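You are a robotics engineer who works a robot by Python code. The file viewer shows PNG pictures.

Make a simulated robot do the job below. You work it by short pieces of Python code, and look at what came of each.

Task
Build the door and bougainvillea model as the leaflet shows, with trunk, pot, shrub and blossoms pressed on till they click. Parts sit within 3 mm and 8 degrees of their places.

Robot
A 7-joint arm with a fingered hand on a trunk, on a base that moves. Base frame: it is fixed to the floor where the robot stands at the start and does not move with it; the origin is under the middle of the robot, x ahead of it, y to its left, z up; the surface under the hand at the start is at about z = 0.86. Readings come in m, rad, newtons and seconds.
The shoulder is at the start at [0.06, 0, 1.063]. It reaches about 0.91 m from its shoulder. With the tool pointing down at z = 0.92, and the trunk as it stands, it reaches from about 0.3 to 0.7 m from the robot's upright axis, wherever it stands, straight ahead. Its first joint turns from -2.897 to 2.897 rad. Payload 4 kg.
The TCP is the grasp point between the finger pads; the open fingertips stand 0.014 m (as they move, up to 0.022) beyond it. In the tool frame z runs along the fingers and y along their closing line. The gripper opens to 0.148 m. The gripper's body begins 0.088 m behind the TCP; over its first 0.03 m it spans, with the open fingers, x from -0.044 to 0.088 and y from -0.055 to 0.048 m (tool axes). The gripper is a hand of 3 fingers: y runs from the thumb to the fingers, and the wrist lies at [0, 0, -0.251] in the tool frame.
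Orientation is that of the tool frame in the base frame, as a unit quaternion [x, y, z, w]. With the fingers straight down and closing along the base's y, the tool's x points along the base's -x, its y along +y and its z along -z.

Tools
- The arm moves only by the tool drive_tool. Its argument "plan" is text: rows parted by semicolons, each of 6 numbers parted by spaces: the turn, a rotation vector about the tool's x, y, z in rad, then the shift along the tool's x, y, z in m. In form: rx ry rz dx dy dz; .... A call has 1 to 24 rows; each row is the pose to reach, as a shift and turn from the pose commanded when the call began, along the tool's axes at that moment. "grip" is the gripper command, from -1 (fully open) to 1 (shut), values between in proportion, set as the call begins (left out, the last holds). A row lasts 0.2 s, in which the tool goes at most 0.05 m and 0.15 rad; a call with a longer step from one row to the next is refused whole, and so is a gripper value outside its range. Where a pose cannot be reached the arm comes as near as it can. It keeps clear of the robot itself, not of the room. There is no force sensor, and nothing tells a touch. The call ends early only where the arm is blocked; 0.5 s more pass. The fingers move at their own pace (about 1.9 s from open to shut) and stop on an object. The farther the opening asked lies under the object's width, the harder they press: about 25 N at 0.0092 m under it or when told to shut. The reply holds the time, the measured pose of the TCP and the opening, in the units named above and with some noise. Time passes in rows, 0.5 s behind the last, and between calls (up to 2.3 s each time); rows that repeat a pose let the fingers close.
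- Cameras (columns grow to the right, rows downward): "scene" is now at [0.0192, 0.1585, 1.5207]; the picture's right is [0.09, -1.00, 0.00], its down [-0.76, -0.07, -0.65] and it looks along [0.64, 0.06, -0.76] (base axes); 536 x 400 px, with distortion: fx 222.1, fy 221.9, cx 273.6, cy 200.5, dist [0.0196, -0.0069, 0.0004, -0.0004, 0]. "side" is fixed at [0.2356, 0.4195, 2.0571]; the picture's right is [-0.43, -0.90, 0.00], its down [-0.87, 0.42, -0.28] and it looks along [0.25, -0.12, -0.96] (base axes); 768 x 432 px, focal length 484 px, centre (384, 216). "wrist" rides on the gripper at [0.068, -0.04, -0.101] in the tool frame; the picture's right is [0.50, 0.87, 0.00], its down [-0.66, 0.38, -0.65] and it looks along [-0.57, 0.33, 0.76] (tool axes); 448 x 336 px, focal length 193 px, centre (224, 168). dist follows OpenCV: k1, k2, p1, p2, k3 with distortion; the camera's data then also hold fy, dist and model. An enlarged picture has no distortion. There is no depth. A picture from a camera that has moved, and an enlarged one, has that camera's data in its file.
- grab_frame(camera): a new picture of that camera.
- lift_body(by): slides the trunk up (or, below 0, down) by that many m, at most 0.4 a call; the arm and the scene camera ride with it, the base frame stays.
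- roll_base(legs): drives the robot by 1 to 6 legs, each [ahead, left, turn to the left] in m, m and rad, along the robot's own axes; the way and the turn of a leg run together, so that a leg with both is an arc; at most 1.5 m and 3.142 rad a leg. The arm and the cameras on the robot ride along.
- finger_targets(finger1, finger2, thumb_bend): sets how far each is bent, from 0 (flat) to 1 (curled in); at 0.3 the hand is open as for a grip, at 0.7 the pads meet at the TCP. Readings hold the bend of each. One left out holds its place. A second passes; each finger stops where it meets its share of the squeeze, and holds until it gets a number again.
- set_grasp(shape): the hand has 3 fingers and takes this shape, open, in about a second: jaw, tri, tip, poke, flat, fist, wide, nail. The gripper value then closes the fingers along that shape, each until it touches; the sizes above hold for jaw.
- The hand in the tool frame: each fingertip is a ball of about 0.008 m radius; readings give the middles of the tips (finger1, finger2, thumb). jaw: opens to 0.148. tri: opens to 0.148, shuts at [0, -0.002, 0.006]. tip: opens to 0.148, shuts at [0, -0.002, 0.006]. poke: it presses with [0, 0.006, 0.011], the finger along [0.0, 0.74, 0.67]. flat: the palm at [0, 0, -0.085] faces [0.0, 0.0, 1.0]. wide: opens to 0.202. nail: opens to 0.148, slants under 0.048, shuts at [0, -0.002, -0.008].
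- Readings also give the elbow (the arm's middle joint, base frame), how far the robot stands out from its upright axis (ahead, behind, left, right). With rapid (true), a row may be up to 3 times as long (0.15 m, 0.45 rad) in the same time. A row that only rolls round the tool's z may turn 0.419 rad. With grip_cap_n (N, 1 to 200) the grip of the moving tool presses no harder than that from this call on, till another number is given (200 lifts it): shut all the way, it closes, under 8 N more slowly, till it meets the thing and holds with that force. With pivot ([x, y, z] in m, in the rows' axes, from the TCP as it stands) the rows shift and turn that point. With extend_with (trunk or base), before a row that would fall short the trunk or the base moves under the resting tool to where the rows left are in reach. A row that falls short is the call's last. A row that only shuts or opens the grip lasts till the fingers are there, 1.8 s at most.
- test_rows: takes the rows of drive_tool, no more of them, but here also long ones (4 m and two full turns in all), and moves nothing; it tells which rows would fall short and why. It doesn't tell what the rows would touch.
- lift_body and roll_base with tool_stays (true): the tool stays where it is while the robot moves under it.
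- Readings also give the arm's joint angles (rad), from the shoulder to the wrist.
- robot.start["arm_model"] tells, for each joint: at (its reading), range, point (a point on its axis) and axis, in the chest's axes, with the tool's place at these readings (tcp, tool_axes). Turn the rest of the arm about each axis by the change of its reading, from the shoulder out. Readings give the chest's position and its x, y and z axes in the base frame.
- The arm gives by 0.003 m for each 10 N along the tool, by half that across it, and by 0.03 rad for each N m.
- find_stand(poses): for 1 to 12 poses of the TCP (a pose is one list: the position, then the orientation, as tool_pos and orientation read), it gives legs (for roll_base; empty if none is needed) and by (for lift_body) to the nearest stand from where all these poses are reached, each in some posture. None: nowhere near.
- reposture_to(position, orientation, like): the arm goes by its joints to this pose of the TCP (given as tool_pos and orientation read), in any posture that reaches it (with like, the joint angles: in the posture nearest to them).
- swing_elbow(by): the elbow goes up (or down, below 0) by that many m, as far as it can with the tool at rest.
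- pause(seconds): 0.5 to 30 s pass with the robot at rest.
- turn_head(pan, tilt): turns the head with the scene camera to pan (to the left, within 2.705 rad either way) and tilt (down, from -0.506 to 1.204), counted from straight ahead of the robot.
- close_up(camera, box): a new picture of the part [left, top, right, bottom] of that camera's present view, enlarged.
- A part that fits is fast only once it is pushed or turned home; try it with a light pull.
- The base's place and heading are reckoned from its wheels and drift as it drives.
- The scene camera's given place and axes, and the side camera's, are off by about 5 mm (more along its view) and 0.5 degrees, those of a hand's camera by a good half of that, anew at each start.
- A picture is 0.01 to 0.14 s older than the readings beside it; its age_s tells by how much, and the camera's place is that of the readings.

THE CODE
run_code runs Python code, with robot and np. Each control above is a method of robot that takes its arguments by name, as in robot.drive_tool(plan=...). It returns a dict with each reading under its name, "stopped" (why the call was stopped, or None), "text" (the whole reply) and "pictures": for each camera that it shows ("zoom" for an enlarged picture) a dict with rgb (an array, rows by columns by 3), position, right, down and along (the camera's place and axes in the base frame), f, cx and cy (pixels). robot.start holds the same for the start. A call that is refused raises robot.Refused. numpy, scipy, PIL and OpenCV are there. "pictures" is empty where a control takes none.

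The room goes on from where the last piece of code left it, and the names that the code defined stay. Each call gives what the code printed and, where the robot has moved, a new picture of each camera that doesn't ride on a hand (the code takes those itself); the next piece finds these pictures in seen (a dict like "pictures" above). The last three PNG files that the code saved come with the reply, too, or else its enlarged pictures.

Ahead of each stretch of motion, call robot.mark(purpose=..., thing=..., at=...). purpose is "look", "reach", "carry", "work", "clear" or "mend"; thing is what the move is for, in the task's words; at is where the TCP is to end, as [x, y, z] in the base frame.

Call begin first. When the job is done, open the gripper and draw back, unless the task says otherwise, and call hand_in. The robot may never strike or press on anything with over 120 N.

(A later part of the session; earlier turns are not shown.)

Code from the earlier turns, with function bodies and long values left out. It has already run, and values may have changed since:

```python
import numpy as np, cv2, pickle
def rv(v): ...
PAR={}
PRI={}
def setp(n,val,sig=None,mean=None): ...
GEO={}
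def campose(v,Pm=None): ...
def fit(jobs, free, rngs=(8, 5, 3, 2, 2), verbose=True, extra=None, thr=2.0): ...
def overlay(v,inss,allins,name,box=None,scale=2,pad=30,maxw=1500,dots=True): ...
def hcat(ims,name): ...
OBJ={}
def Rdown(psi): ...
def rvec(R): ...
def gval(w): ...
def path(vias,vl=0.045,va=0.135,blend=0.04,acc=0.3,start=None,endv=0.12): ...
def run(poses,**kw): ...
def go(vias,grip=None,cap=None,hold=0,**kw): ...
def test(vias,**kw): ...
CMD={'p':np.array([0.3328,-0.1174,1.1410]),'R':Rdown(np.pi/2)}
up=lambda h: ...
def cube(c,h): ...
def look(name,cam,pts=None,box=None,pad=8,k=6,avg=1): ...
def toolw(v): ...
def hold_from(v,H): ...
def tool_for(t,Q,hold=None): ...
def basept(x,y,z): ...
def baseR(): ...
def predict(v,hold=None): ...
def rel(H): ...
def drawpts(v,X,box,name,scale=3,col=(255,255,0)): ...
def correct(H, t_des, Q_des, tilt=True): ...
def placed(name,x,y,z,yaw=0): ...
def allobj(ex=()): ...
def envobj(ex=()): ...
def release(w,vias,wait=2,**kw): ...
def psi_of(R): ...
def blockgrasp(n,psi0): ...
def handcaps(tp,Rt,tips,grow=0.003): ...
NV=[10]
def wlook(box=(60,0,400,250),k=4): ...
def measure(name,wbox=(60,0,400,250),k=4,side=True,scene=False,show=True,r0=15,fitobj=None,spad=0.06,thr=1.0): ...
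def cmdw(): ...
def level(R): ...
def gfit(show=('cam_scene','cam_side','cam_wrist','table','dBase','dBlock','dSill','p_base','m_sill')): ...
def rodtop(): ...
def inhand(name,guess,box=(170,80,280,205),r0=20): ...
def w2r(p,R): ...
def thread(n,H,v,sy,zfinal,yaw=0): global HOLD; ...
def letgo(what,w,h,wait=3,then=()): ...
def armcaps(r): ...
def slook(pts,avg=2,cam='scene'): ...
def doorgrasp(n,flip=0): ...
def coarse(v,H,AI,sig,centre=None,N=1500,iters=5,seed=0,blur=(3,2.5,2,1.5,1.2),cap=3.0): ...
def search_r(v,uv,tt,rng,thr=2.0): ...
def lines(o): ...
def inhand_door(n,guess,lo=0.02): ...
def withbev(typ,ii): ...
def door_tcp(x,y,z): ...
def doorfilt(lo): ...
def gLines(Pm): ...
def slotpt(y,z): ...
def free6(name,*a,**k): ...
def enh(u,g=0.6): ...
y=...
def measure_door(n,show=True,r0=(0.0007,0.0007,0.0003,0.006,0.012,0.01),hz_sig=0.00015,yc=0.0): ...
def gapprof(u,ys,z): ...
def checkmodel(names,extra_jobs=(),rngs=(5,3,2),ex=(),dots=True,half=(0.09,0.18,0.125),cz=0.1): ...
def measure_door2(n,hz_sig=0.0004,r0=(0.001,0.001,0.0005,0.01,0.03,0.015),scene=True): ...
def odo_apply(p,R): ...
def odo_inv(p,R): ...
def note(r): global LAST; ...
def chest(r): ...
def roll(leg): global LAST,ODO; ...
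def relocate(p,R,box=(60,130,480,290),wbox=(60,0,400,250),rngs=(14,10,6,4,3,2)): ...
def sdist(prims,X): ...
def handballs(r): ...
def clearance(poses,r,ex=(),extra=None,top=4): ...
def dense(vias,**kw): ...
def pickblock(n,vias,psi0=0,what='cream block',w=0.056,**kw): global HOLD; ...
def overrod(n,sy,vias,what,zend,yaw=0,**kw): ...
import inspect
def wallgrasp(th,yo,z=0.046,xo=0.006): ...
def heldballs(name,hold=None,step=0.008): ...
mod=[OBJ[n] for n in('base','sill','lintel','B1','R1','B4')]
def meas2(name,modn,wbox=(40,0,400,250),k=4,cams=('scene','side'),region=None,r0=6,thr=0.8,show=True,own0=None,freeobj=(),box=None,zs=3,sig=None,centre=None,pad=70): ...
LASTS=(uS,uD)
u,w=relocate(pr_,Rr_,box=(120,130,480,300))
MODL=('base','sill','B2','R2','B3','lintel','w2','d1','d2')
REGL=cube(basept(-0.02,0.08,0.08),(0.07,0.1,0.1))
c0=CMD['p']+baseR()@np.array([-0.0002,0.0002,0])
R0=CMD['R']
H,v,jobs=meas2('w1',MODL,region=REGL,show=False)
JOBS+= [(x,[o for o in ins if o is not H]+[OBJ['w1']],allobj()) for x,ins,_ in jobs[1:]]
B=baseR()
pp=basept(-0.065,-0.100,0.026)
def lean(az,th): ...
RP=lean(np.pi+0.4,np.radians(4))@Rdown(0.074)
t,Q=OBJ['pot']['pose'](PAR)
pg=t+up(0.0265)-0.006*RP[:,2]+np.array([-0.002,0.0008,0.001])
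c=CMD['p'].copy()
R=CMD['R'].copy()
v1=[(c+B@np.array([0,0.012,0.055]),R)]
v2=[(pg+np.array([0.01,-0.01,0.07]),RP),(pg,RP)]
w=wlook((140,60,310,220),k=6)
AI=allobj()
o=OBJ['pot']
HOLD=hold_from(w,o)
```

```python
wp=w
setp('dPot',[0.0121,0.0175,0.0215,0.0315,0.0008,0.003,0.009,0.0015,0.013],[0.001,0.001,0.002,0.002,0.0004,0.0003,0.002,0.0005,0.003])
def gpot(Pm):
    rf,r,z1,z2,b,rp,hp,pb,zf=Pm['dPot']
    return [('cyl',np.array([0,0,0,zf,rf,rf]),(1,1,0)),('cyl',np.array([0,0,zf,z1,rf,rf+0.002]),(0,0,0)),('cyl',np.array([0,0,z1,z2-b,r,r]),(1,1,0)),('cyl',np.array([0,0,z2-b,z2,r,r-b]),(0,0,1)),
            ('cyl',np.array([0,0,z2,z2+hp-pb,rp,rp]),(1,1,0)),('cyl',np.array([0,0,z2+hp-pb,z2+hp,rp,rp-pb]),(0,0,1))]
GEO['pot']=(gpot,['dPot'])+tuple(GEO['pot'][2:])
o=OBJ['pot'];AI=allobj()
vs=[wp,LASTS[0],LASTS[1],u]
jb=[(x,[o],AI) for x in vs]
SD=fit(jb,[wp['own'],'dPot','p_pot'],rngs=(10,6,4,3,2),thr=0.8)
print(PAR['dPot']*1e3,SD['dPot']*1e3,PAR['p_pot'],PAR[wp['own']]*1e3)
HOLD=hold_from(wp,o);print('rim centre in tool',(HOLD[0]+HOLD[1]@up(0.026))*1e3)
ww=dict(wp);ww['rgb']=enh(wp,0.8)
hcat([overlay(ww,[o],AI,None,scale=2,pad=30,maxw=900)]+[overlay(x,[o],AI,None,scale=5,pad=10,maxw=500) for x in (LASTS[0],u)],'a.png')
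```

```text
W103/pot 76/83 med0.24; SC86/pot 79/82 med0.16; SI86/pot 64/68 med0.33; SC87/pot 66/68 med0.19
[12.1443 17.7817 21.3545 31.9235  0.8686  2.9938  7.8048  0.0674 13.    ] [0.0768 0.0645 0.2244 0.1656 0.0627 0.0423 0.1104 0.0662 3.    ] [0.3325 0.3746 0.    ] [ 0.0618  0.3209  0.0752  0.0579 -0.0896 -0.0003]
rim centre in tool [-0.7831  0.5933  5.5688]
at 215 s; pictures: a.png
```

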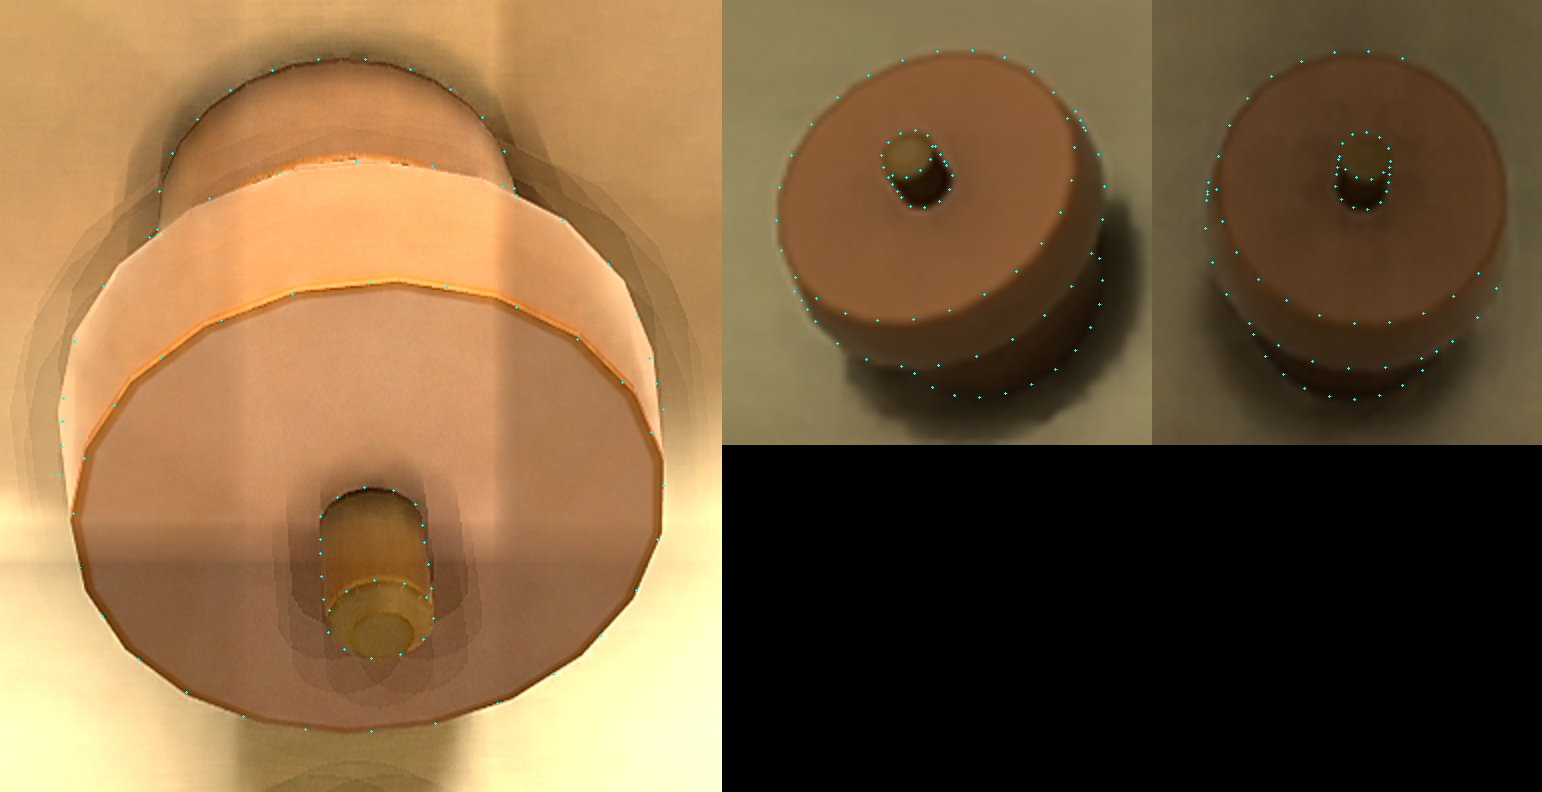

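```python
JOBS+=jb[:1]
c=CMD['p']+CMD['R']@np.array([-0.0008,0.0006,0])+up(0.0015);R=CMD['R']
r=run([(c,R)]*6,grip=1,grip_cap_n=24)
HOLD,v,H=inhand('pot',o['pose'](PAR),box=(170,90,280,200),r0=10)
print(PAR[H['key']]*1e3,'rim centre',(HOLD[0]+HOLD[1]@up(0.0267))*1e3)
ww=dict(v);ww['rgb']=enh(v,0.8);overlay(ww,[H],allobj(['pot'])+[H],'a.png',scale=2,pad=120)
```

```text
t 217.1 pos [0.3338 0.3755 0.9   ] err mm [ 3.2  0.9 -1.2] mrad [-9.  -1.5 -1.9] w 0.0324 r [27.8 26.8 21.7] tz [5.8 6.4 5.8] stop None
W104/pot 30/65 med0.49
hold [ 0.4  -2.49 31.75] tilt [ -0.   18.7 -20.6]
[333.0568 375.8697 868.1998  -0.0003  18.7148 -20.5726] rim centre [ 0.2382 -1.2431  5.0779]
at 217 s; pictures: scene, side, a.png
```

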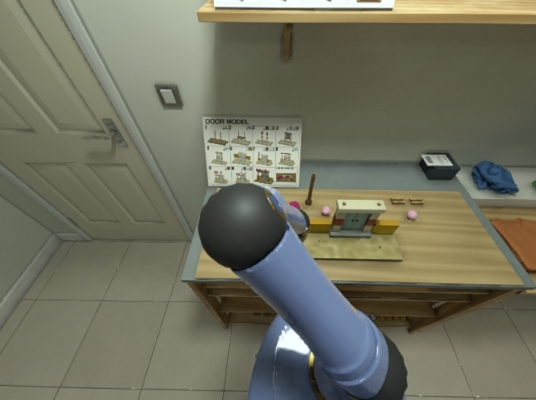

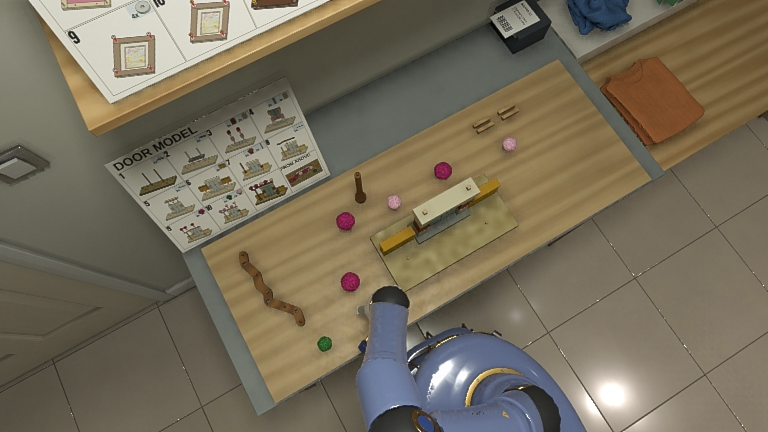

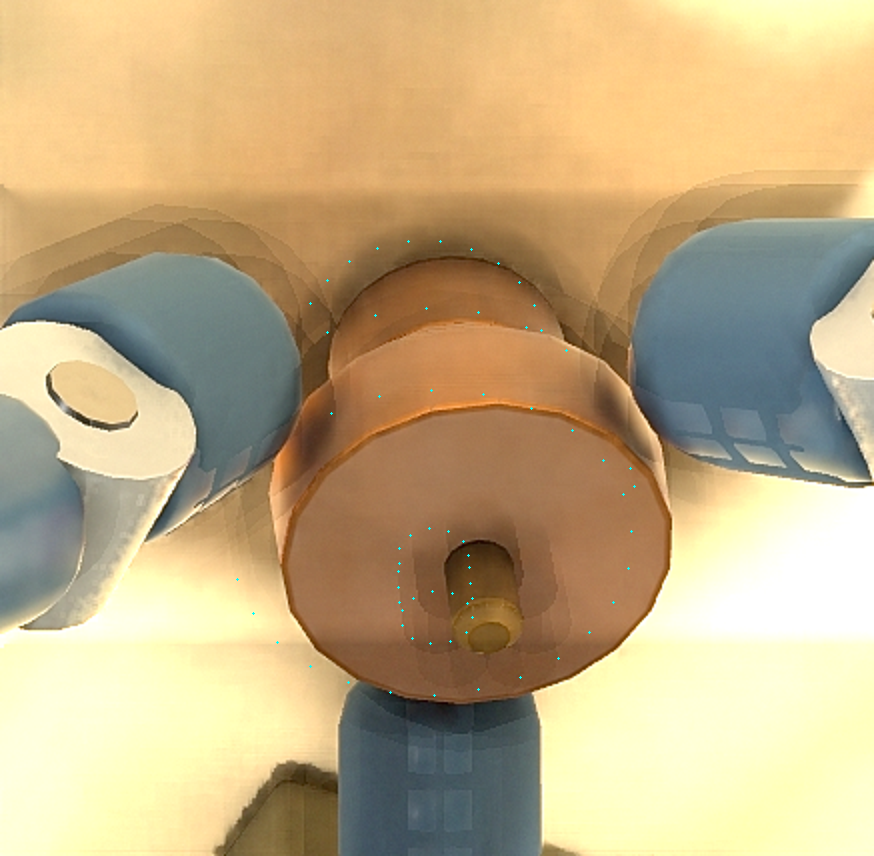

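```python
def refit(name,v,guess,sig,centre,rngs=(6,4,3,2),thr=0.8,show=True,scale=2,pad=100):
    H=free6(name,*guess,tag='_'+v['name']+'r');AI=allobj([name])+[H]
    sc=coarse(v,H,AI,sig,centre=centre);PRI[H['key']][0][:]=PAR[H['key']]
    SD=fit([(v,[H],AI)],[H['key']],rngs=rngs,thr=thr)
    ho=hold_from(v,H);print('score',sc,'pose',PAR[H['key']]*1e3,'sd',SD[H['key']]*1e3,'hold',ho[0]*1e3,'centre',(ho[0]+ho[1]@np.array(centre))*1e3,'axis in tool',ho[1][:,2])
    if show: ww=dict(v);ww['rgb']=enh(v,0.8);overlay(ww,[H],AI,'a.png',scale=scale,pad=pad)
    return ho,H
t,Q=o['pose'](PAR)
HOLD,H=refit('pot',v,(t+CMD['R']@np.array([0,0.003,0]),Q),[0.002,0.002,0.001,0.03,0.03,0.0001],[0,0,0.026])
```

```text
W104/pot 56/63 med0.22
score 1.3161634002448905 pose [336.5641 375.3277 866.9578  -0.1146  -5.3989  15.1159] sd [  0.1527   0.1511   0.2431 199.996    3.4161   3.615 ] hold [-0.4145  0.8771 33.2153] centre [-0.0107  3.059   7.3102] axis in tool [ 0.0155  0.0839 -0.9964]
at 217 s; pictures: a.png
```

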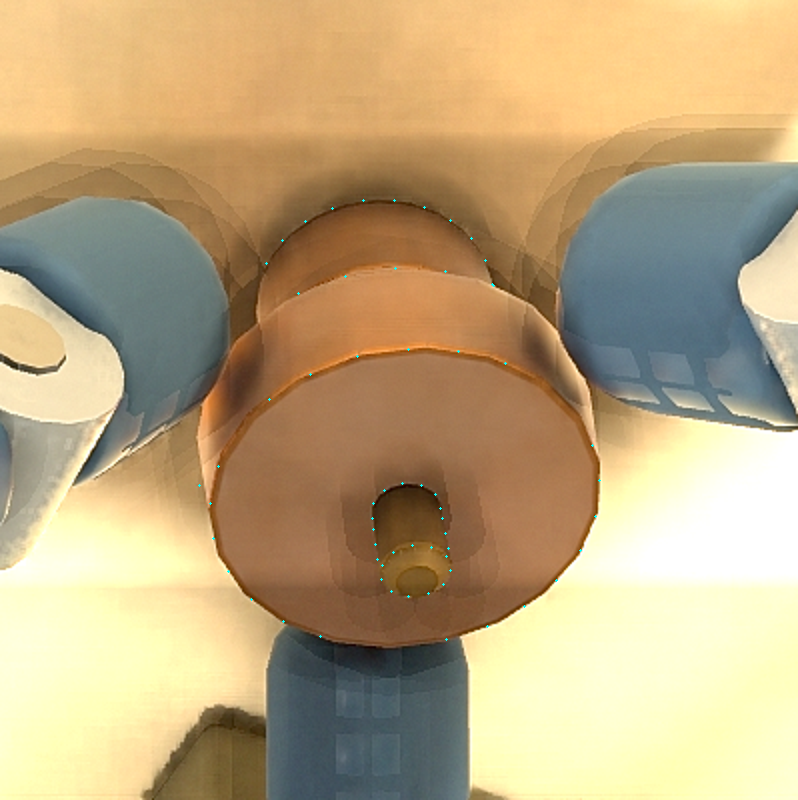

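```python
def cylballs(name,hold=None):
    ht,hR=hold or HOLD;out=[]
    for pr in GEO[OBJ[name]['type']][0](PAR):
        if pr[0]=='cyl':
            x,y,z0,z1,r0,r1=pr[1]
            for s in np.linspace(0,1,max(2,int((z1-z0)/0.008)+1)):
                for a in np.arange(12)*np.pi/6: rr=r0+(r1-r0)*s;out.append([x+rr*np.cos(a),y+rr*np.sin(a),z0+(z1-z0)*s,0])
        if pr[0]=='sph': out.append([*pr[1],pr[2].max()])
    out=np.array(out);out[:,:3]=out[:,:3]@hR.T+ht;return out
def upright(H_Q):
    z=H_Q[:,2];ax=np.cross(z,[0,0,1.]);n=np.linalg.norm(ax)
    return rv(ax/max(n,1e-12)*np.arcsin(min(n,1)))@H_Q
c=CMD['p'].copy();R=CMD['R'].copy()
BIAS=np.array([0.0025,-0.0005,-0.0012])
ph,Rh=tool_for(basept(-0.065,-0.1001,0.017),upright(R@HOLD[1]));ph=ph-BIAS
vias=[(c+np.array([0.003,-0.005,0.055]),R),(ph+np.array([-0.04,0.03,0.02]),Rh),(ph,Rh)]
out=clearance(dense(vias),0.026,ex=['pot'],extra=cylballs('pot'),top=6);test(vias)
robot.mark(purpose='carry',thing='pot',at=[float(x) for x in ph-up(0.017)])
r=run([(c,R),(c+up(0.002),R)]+path(vias,start=(c+up(0.002),R)))
MODR=('base','sill','B1','R1','B4','lintel','w2','d1','d2','B2','R2')
REGR=cube(basept(-0.04,-0.07,0.06),(0.07,0.1,0.07))
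H,v,jobs=meas2('pot',MODR,region=REGR,sig=[0.002,0.002,0.001,0.03,0.03,0.0001],centre=[0,0,0.026],zs=4)
```

```text
clearance mm: [(9.9, 'base', 48), (19.2, 'lintel', 48), (22.6, 'R1', 48), (24.0, 'B4', 48), (30.3, 'B1', 48), (30.7, 'w2', 48)]
every row is in reach
fingertips at the last pose, as now bent (base frame): [[0.426, 0.071, 0.935], [0.431, 0.023, 0.934], [0.393, 0.045, 0.931]]
t 220.3 pos [0.4123 0.0496 0.9391] err mm [ 1.7  0.5 -0.1] mrad [-7.1 -4.6  3.3] w 0.0289 r [24.  24.3 16.6] tz [4.8 5.2 5. ] stop None
W105/base 23/31 med0.66; W105/sill 51/55 med0.38; W105/B1 25/44 med0.98; W105/R1 23/25 med0.50; W105/w2 95/99 med0.23; W105/d1 2/3 med0.07; W105/d2 10/15 med0.50; W105/pot 48/53 med0.19; SI107/base 35/37 med0.43; SI107/sill 89/92 med0.12; SI107/B1 53/53 med0.23; SI107/R1 47/49 med0.25; SI107/B4 17/18 med0.18; SI107/lintel 132/133 med0.15; SI107/w2 70/76 med0.68; SI107/d1 7/8 med0.12; SI107/d2 17/17 med0.18; SI107/B2 53/54 med0.24; SI107/R2 56/58 med0.52
own [ 0.5  -1.1   0.26 -0.53 -0.65 -2.72] | rel [ -63.68 -101.24   18.  ] [ -8.1 -22.7 -72.4] sd [  0.18   0.18   0.29 200.     4.01   4.17]
hold [-0.89  3.59 32.69] tool-cmd [ 1.1  -0.96 -0.97]
at 220 s; pictures: scene, side, a.png, b.png
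```

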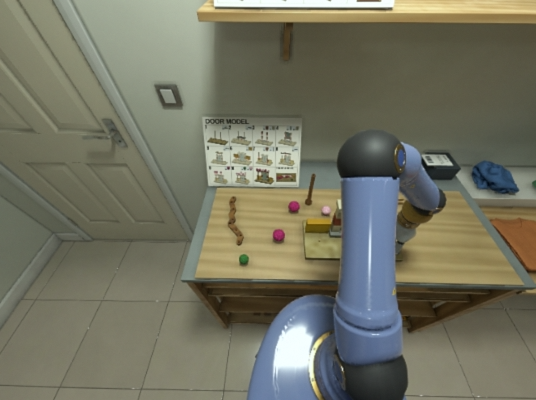

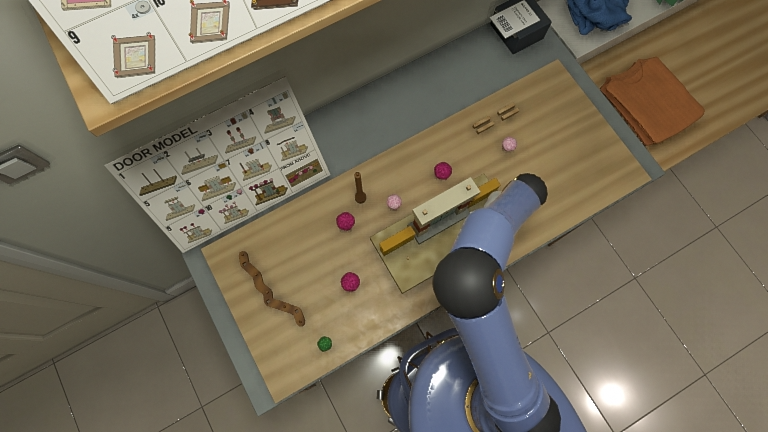

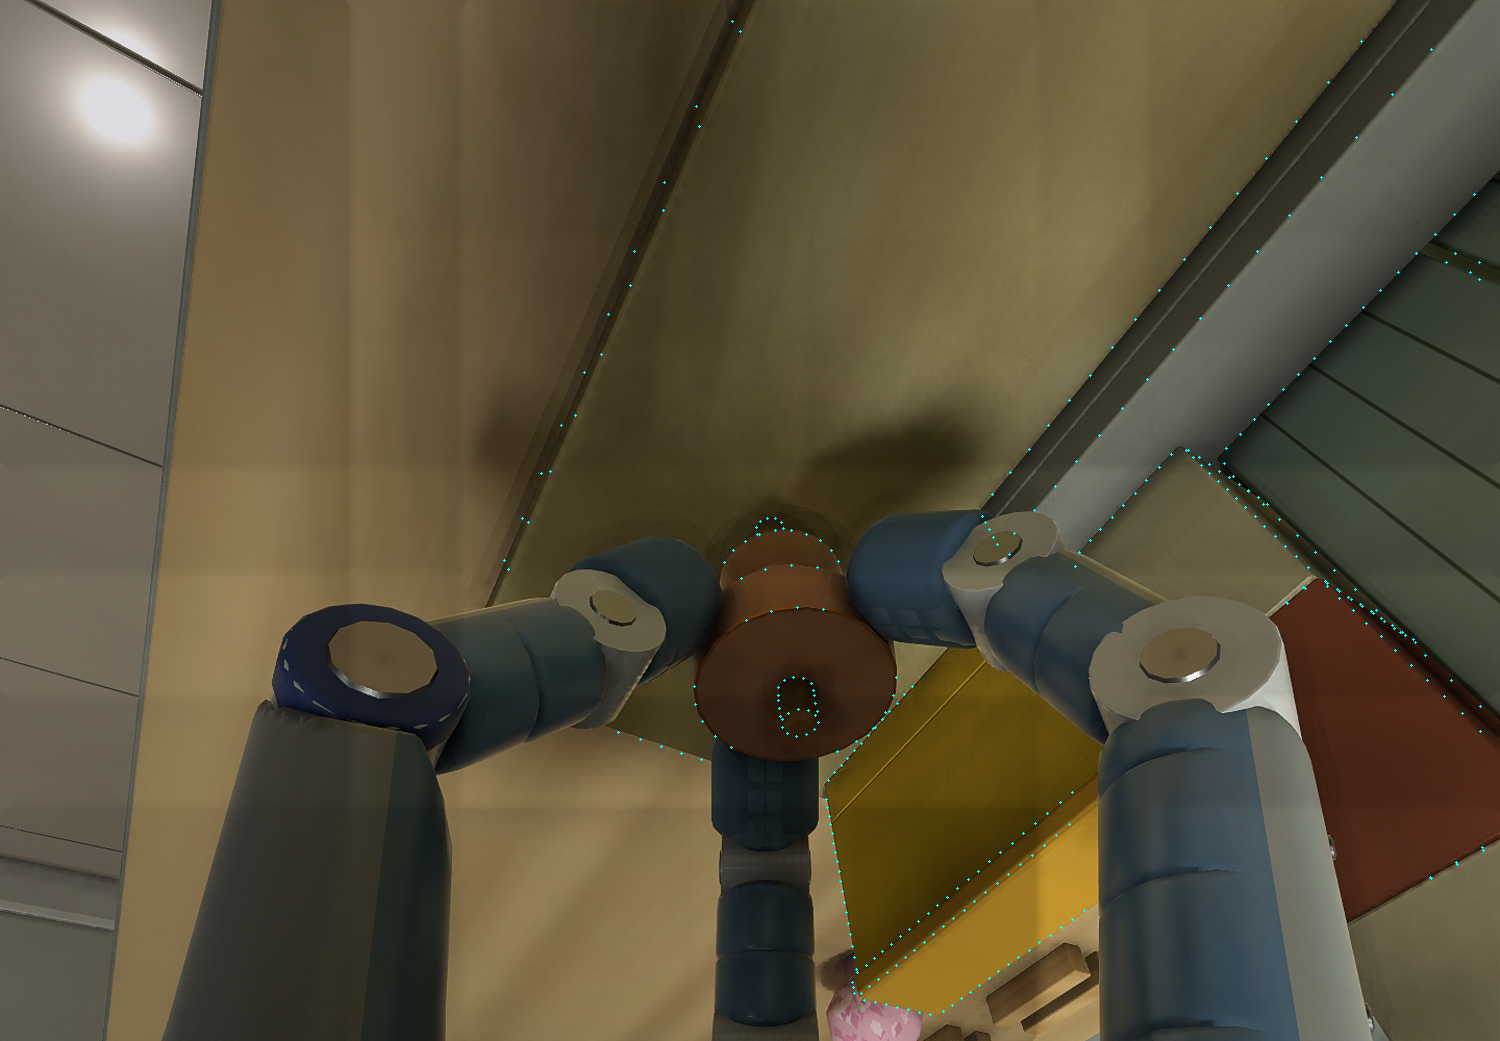

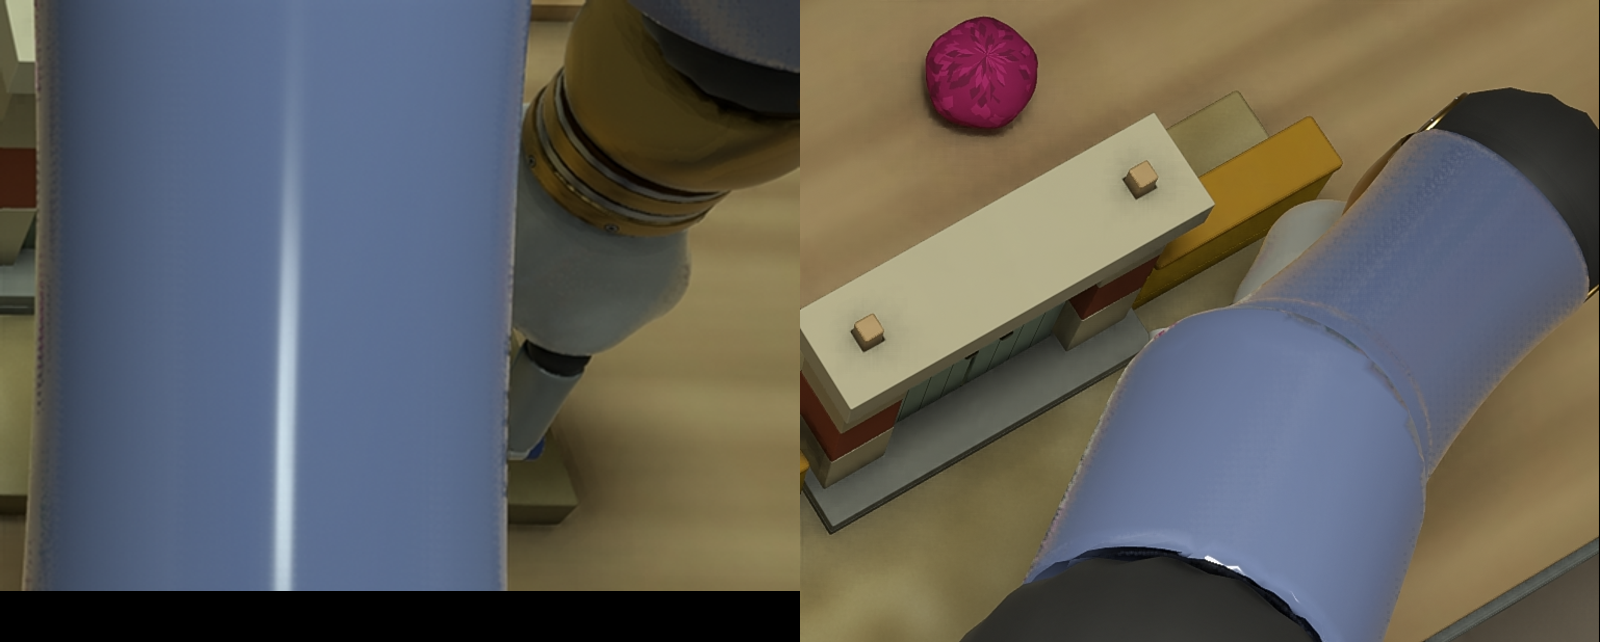

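```python
def hires(v,box=(185,100,275,200),k=6,avg=2):
    NV[0]+=1;x=look('W%d'%NV[0],'wrist',box=list(box),k=k,avg=avg)
    y=dict(x)
    for kk in v:
        if kk not in('rgb','f','cx','cy','name','fy'): y[kk]=v[kk] if kk not in('rgb',) else y[kk]
    return x,y
print({k:(type(v[k]).__name__, getattr(v[k],'shape',None)) for k in v})
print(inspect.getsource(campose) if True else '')
```

```text
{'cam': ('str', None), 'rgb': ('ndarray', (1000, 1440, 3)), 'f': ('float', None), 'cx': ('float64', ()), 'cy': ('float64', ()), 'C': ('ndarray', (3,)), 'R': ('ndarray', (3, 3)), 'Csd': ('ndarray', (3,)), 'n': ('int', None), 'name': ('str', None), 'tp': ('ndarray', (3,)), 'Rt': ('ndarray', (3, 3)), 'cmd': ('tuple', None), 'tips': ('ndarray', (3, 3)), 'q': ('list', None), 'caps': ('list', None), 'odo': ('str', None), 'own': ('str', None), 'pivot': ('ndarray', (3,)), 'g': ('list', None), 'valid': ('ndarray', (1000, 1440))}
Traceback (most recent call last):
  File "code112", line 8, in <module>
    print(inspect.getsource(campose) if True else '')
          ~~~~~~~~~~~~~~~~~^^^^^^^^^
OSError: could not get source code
at 220 s; pictures: none, as the robot has not moved
```

```python
def hires(v,box=(185,100,275,200),k=6,avg=2):
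    NV[0]+=1;x=look('W%d'%NV[0],'wrist',box=list(box),k=k,avg=avg)
    y=dict(v)
    for kk in('rgb','f','cx','cy','valid','name'): y[kk]=x[kk]
    if 'g' in x: y['g']=x['g']
    else: y.pop('g',None)
    return y
y=hires(v);AI=jobs[0][2]
mod=[OBJ[n] for n in MODR]+[lines(OBJ['d1']),lines(OBJ['d2'])]
jb=[(v,mod,AI),(y,[H,OBJ['base']],AI)]
SD=fit(jb,[v['own'],H['key']],rngs=(6,4,3,2),thr=0.6)
print(PAR[v['own']]*1e3,SD[v['own']]*1e3,rel(H),SD[H['key']]*1e3,hold_from(v,H)[0]*1e3)
ww=dict(y);ww['rgb']=enh(y,0.7);overlay(ww,[H,OBJ['base']],AI,'a.png',scale=2,box=[0,0,540,600])
```

```text
Traceback (most recent call last):
  File "code113", line 8, in <module>
    y=hires(v);AI=jobs[0][2]
  File "code113", line 4, in hires
    for kk in('rgb','f','cx','cy','valid','name'): y[kk]=x[kk]
                                                         ~^^^^
KeyError: 'valid'
at 220 s; pictures: 1413_zoom.png, 1414_zoom.png, 1415_zoom.png
```

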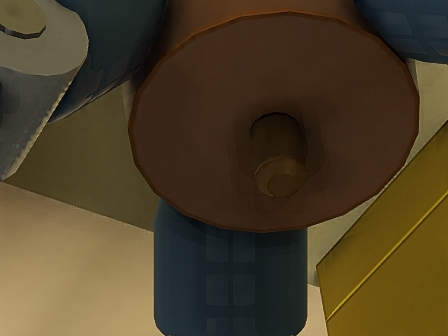

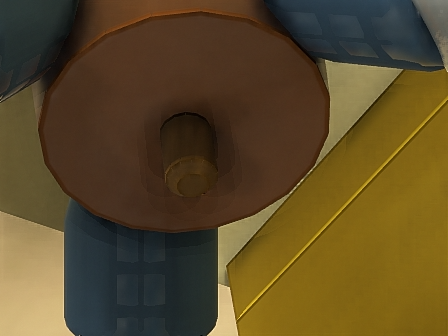

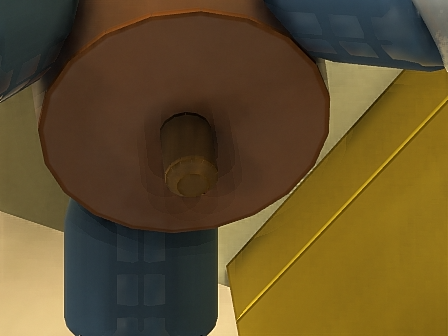

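```python
def hires(v,box=(185,100,275,200),k=6,avg=2):
    NV[0]+=1;x=look('W%d'%NV[0],'wrist',box=list(box),k=k,avg=avg)
    y=dict(v);y.pop('g',None);y.pop('valid',None)
    for kk in('rgb','f','cx','cy','name'): y[kk]=x[kk]
    return y
y=hires(v);AI=jobs[0][2]
mod=[OBJ[n] for n in MODR]+[lines(OBJ['d1']),lines(OBJ['d2'])]
jb=[(v,mod,AI),(y,[H,OBJ['base']],AI)]
SD=fit(jb,[v['own'],H['key']],rngs=(6,4,3,2),thr=0.6)
print(PAR[v['own']]*1e3,SD[v['own']]*1e3,rel(H),SD[H['key']]*1e3,hold_from(v,H)[0]*1e3)
ww=dict(y);ww['rgb']=enh(y,0.7);overlay(ww,[H,OBJ['base']],AI,'a.png',scale=2,box=[0,0,540,600])
```

```text
W105/base 21/31 med0.55; W105/sill 52/55 med0.32; W105/B1 29/44 med1.00; W105/R1 23/25 med0.41; W105/B4 3/3 med0.28; W105/w2 81/99 med0.48; W105/d1 2/3 med0.49; W105/d2 9/15 med0.41; W105/d2L 23/23 med0.20; W109/pot 50/53 med0.23; W109/base 7/12 med1.04
[ 0.5233 -1.145   0.4714 -0.0526  1.0611 -1.8533] [0.0771 0.0459 0.0639 0.6648 1.2561 0.6289] (array([ -63.68, -101.31,   18.23]), array([ -8.3, -22.4, -72.4])) [  0.1315   0.1245   0.2247 199.996    2.758    3.1048] [-0.9326  3.6313 32.6707]
at 220 s; pictures: a.png
```

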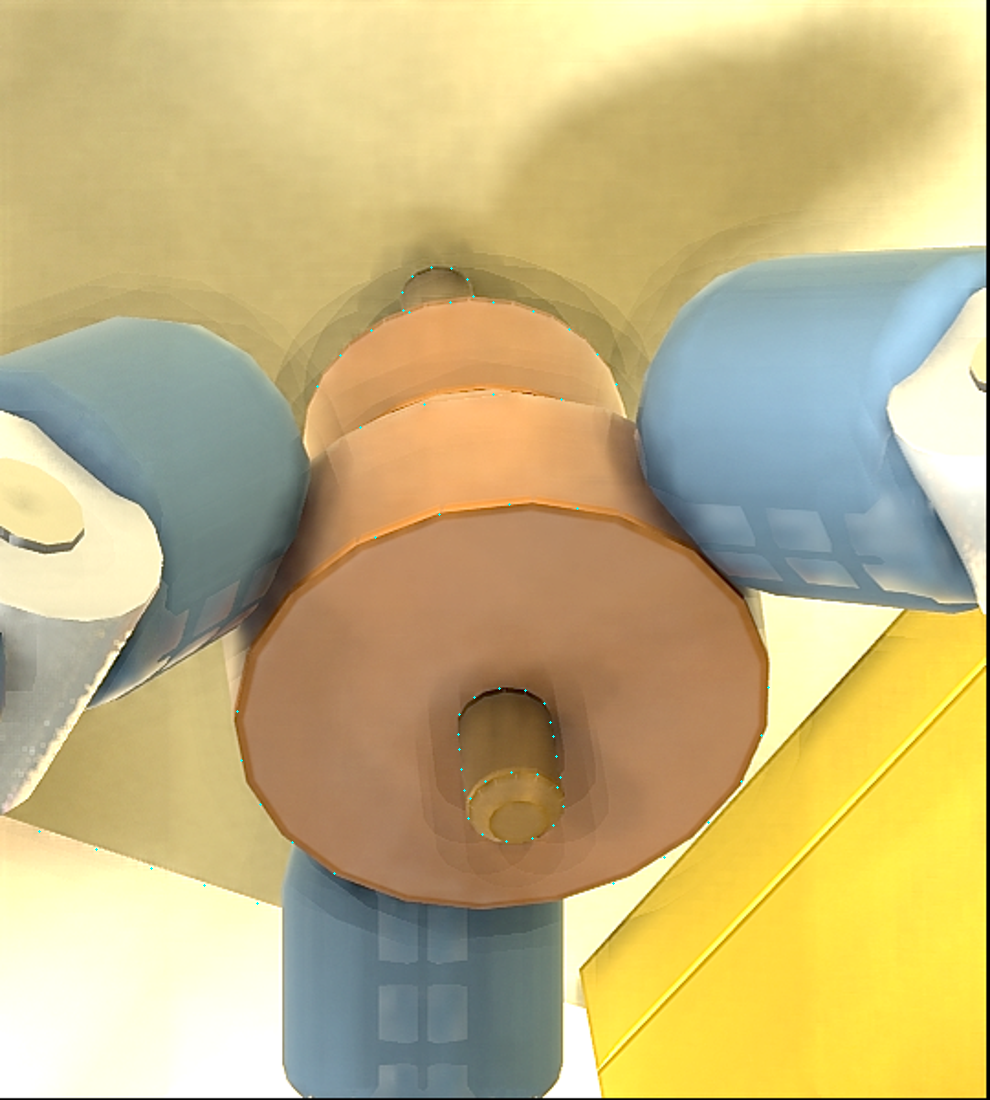

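```python
HOLD=hold_from(v,H);t,Q=H['pose'](PAR)
c0,R0=correct(H,basept(-0.065,-0.1001,0.0145),upright(Q));print((c0-CMD['p'])*1e3,rvec(R0@CMD['R'].T)*1e3)
clearance([(c0-up(h),R0) for h in(0,0.0145,0.021)],0.023,ex=['pot']);clearance([(c0-up(h),R0) for h in(0.0145,0,-0.02)],0.036,ex=['pot'])
r=run([(c0+up(0.001),R0),(c0-up(0.0005),R0),(c0-up(0.0025),R0),(c0-up(0.005),R0),(c0-up(0.0075),R0)])
def meas3(name,modn,sig=None,centre=None,hbox=(185,100,275,200),wbox=(40,0,400,250),show=True,extra=(),r0=6):
    v=wlook(wbox,4);y=hires(v,hbox);mod=[OBJ[n] for n in modn]+list(extra)
    PRI[v['own']][1][:]=[0.0012]*3+[0.003]*3
    H=free6(name,*predict(v),tag='_'+v['name']);AI=allobj([name])+[H]
    fit([(v,mod,AI)],[v['own']],rngs=(14,10,6,4,3),verbose=False,thr=0.7)
    v['caps']=y['caps']=handcaps(*toolw(v),v['tips'],0.0015)[0]
    H=free6(name,*predict(v),tag='_'+v['name']);AI=allobj([name])+[H]
    if sig is not None: coarse(y,H,AI,sig,centre=centre);PRI[H['key']][0][:]=PAR[H['key']]
    jobs=[(v,mod,AI),(y,[H],AI)]
    SD=fit(jobs,[v['own'],H['key']],rngs=(r0,4,3,2),thr=0.6)
    print('own',np.round(PAR[v['own']]*1e3,2),'| rel',*rel(H),'sd',np.round(SD[H['key']]*1e3,2))
    print('hold',np.round(hold_from(v,H)[0]*1e3,2),'tool-cmd',np.round((toolw(v)[0]-cmdw())*1e3,2),'tool z',np.round((toolw(v)[0][2]-basept(0,0,0)[2])*1e3,2))
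    ww=dict(y);ww['rgb']=enh(y,0.7);s=y['rgb'].shape
    hcat([overlay(v,mod+[H],AI,None,box=[0,0,v['rgb'].shape[1],v['rgb'].shape[0]],scale=0.7),overlay(ww,[H],AI,None,scale=1.2,box=[0,0,s[1],s[0]])],'a.png')
    return H,v,jobs
DL=[lines(OBJ['d1']),lines(OBJ['d2'])]
H,v,jobs=meas3('pot',MODR,extra=DL)
```

```text
[-0.6585  0.858  -3.5571] [ 7.4432 22.7159 -0.    ]
clearance mm: [(8.9, 'base', 2), (17.7, 'lintel', 0), (22.6, 'sill', 2), (23.5, 'R1', 0)]
clearance mm: [(15.0, 'base', 0), (17.7, 'lintel', 1), (18.6, 'sill', 0), (18.9, 'B4', 2)]
t 221.8 pos [0.4121 0.0496 0.9279] err mm [ 2.2 -0.4 -0.3] mrad [ -6.7 -10.    3.9] w 0.029 r [24.  24.3 16.6] tz [4.8 5.2 5. ] stop None
W110/base 20/25 med0.67; W110/sill 46/48 med0.29; W110/B1 22/42 med1.04; W110/R1 20/20 med0.31; W110/w2 65/80 med0.39; W110/d2 8/11 med0.51; W110/d2L 16/16 med0.18; W111/pot 48/53 med0.21
own [ 0.62 -0.9  -0.47 -0.07  1.08 -0.6 ] | rel [ -64.63 -100.51    7.65] [ -2.8  -4.7 -72.6] sd [  0.13   0.13   0.22 200.     3.04   3.12]
hold [-0.95  3.71 32.66] tool-cmd [ 1.23 -1.32 -0.19] tool z 39.98
at 222 s; pictures: scene, side, a.png
```

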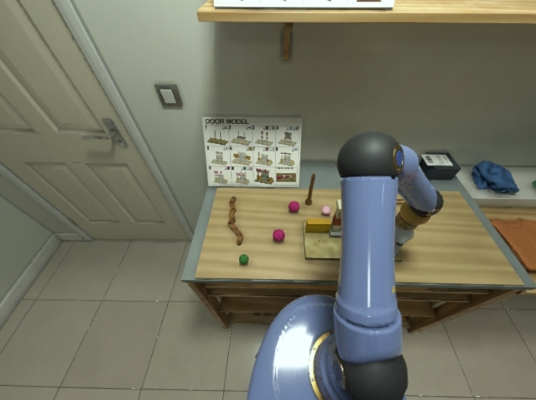

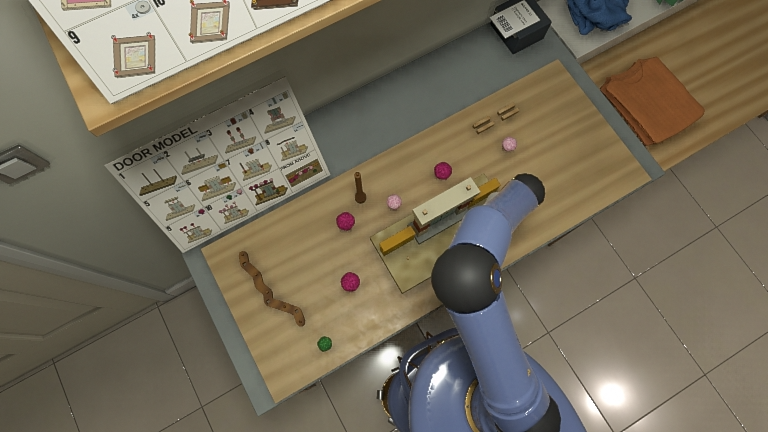

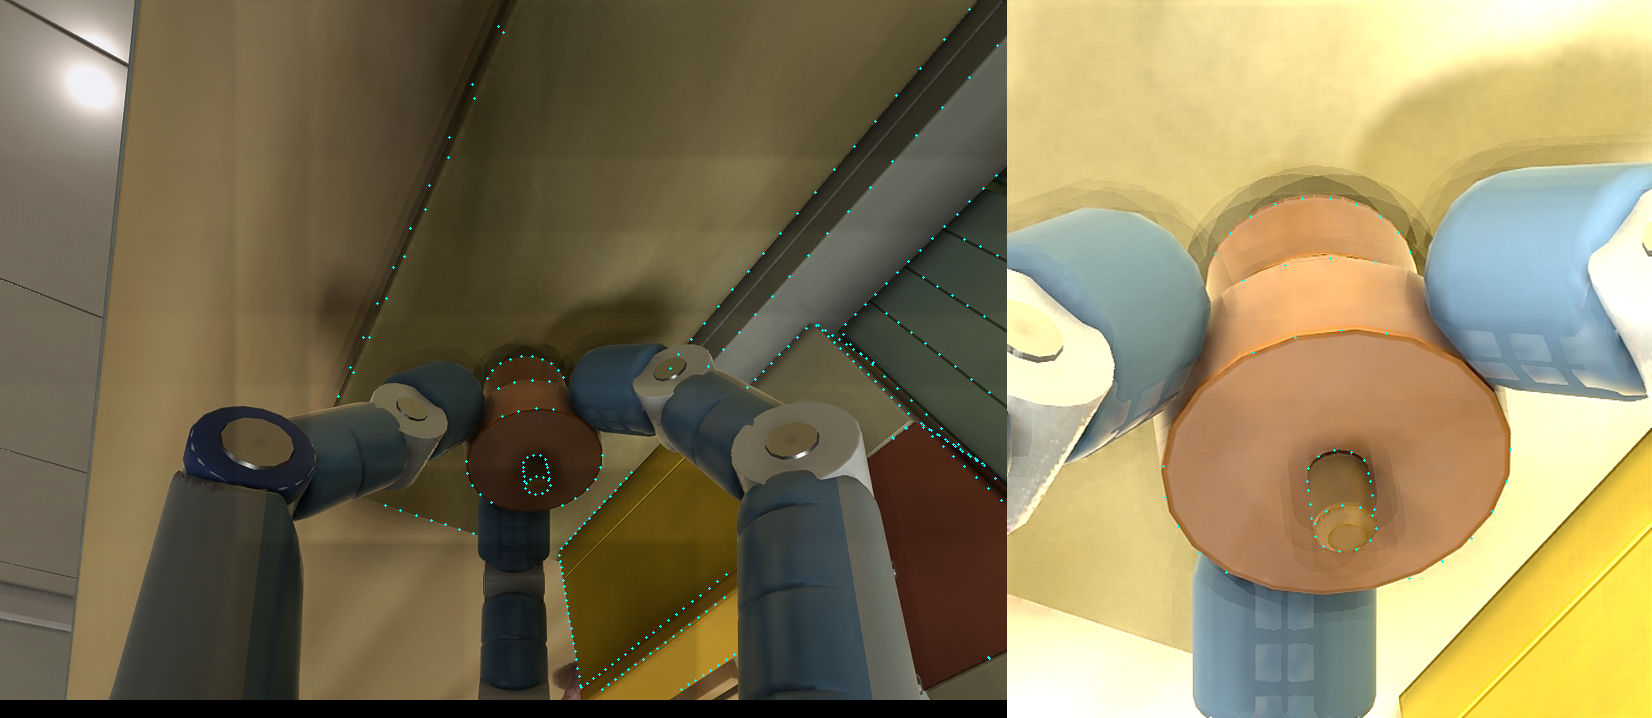

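```python
HOLD=hold_from(v,H)
c0=CMD['p']+baseR()@np.array([-0.0003,0.0003,0]);R0=CMD['R'];cs=c0-up(0.0076)
robot.mark(purpose='work',thing='pot',at=[float(x) for x in cs])
r=run([(cs+up(h),R0) for h in(0.005,0.002,0,-0.002,-0.0035,-0.005)])
H,v,jobs=meas3('pot',MODR,extra=DL)
```

```text
t 223.2 pos [0.4119 0.0501 0.9186] err mm [ 2.3 -0.2  3. ] mrad [-10.7 -14.4   0.9] w 0.0292 r [24.  24.3 16.6] tz [4.8 5.2 5. ] stop None
W112/base 19/25 med0.60; W112/sill 41/42 med0.22; W112/B1 26/39 med0.98; W112/R1 15/15 med0.24; W112/w2 55/61 med0.39; W112/d2 5/9 med0.81; W112/d2L 11/11 med0.21; W113/pot 48/52 med0.25
own [ 0.13 -0.51  0.3  -0.94  2.38 -1.48] | rel [ -64.69 -100.83    0.14] [ -9.1  -4.7 -73.6] sd [  0.14   0.13   0.21 200.     3.01   3.46]
hold [-1.24  4.19 32.02] tool-cmd [ 1.03 -1.57  4.23] tool z 31.8
at 223 s; pictures: scene, side, a.png
```

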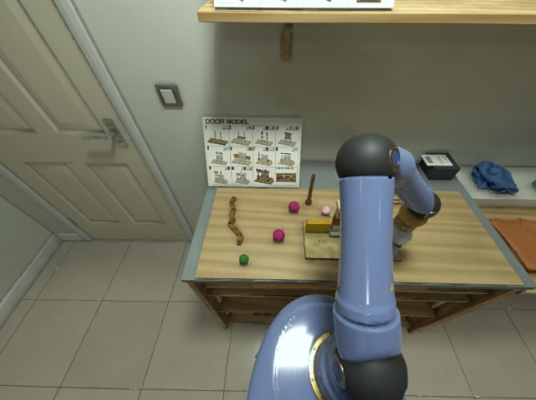

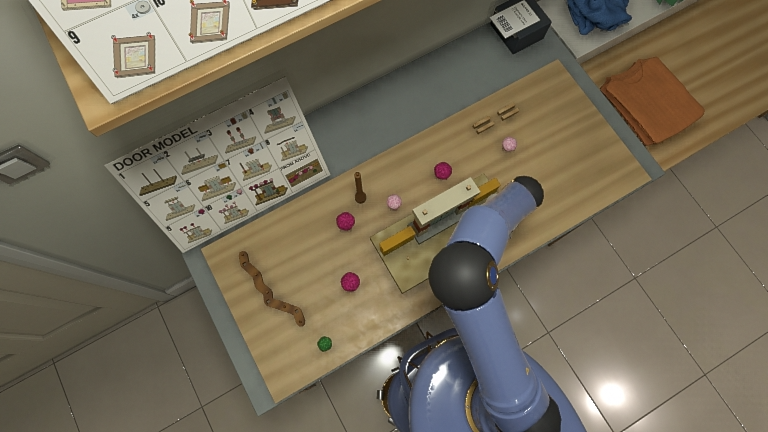

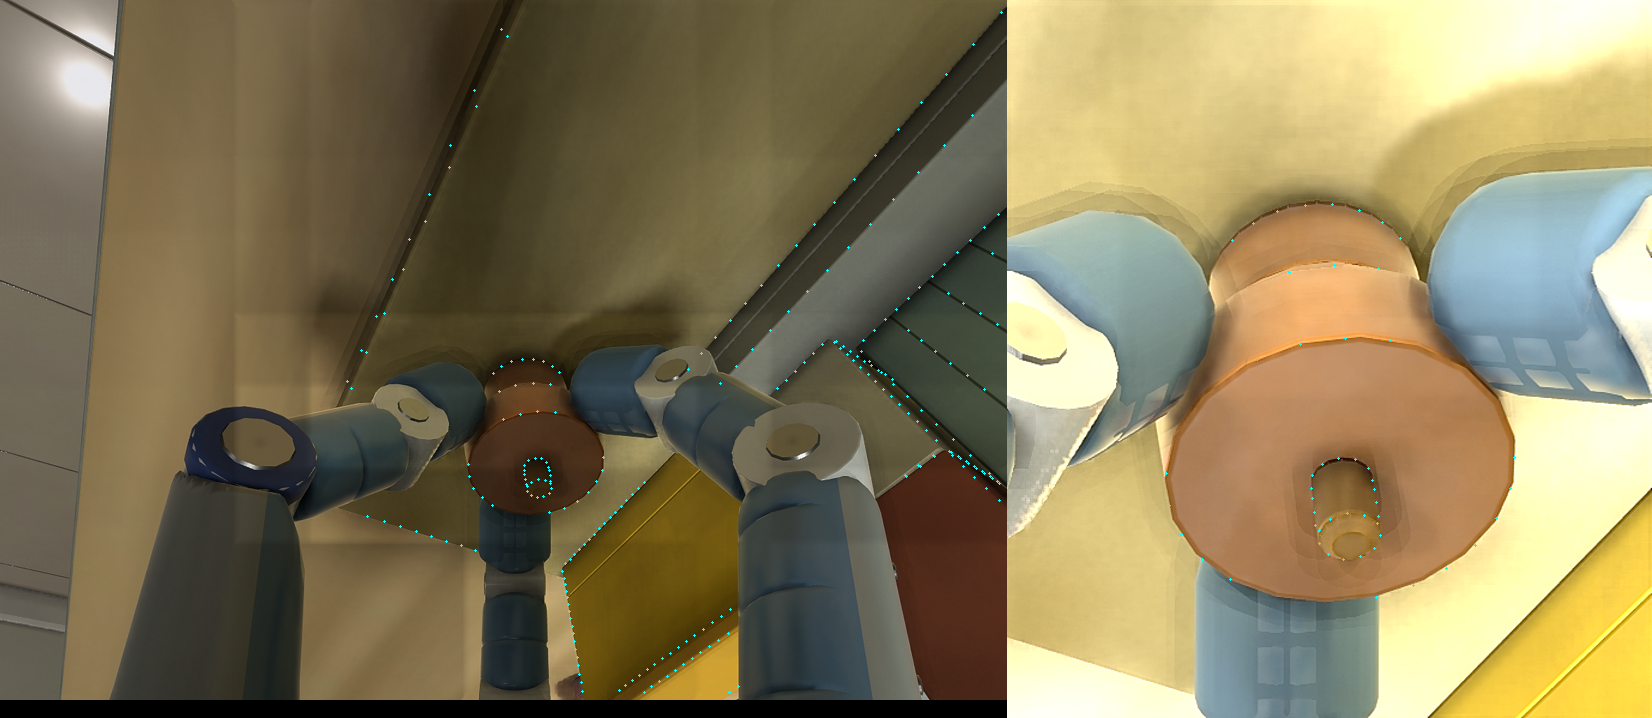

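```python
r=run([(cs+up(h),R0) for h in(-0.002,0,0,0.0015,0.003,0.004)],grip=1,grip_cap_n=3)
H,v,jobs=meas3('pot',MODR,extra=DL,sig=[0.0005,0.0005,0.002,0.01,0.01,0.0001],centre=[0,0,0.026])
```

```text
t 224.9 pos [0.4119 0.0498 0.9235] err mm [ 2.3 -0.5 -1.1] mrad [-8.2 -8.6  2.4] w 0.029 r [25.7 25.8 19.3] tz [5.5 6.2 6.4] stop None
W114/base 17/25 med0.58; W114/sill 43/44 med0.31; W114/B1 23/40 med0.92; W114/R1 17/17 med0.28; W114/w2 62/71 med0.49; W114/d2 8/10 med0.26; W114/d2L 13/13 med0.22; W115/pot 50/56 med0.16
own [ 0.37 -0.99  1.17 -0.25  2.62 -1.77] | rel [ -65.02 -100.45    0.22] [ -0.6   1.8 -72.3] sd [  0.13   0.12   0.22 200.     2.72   2.85]
hold [-1.13  3.34 35.2 ] tool-cmd [ 1.41 -1.4  -1.44] tool z 35.13
at 225 s; pictures: scene, side, a.png
```

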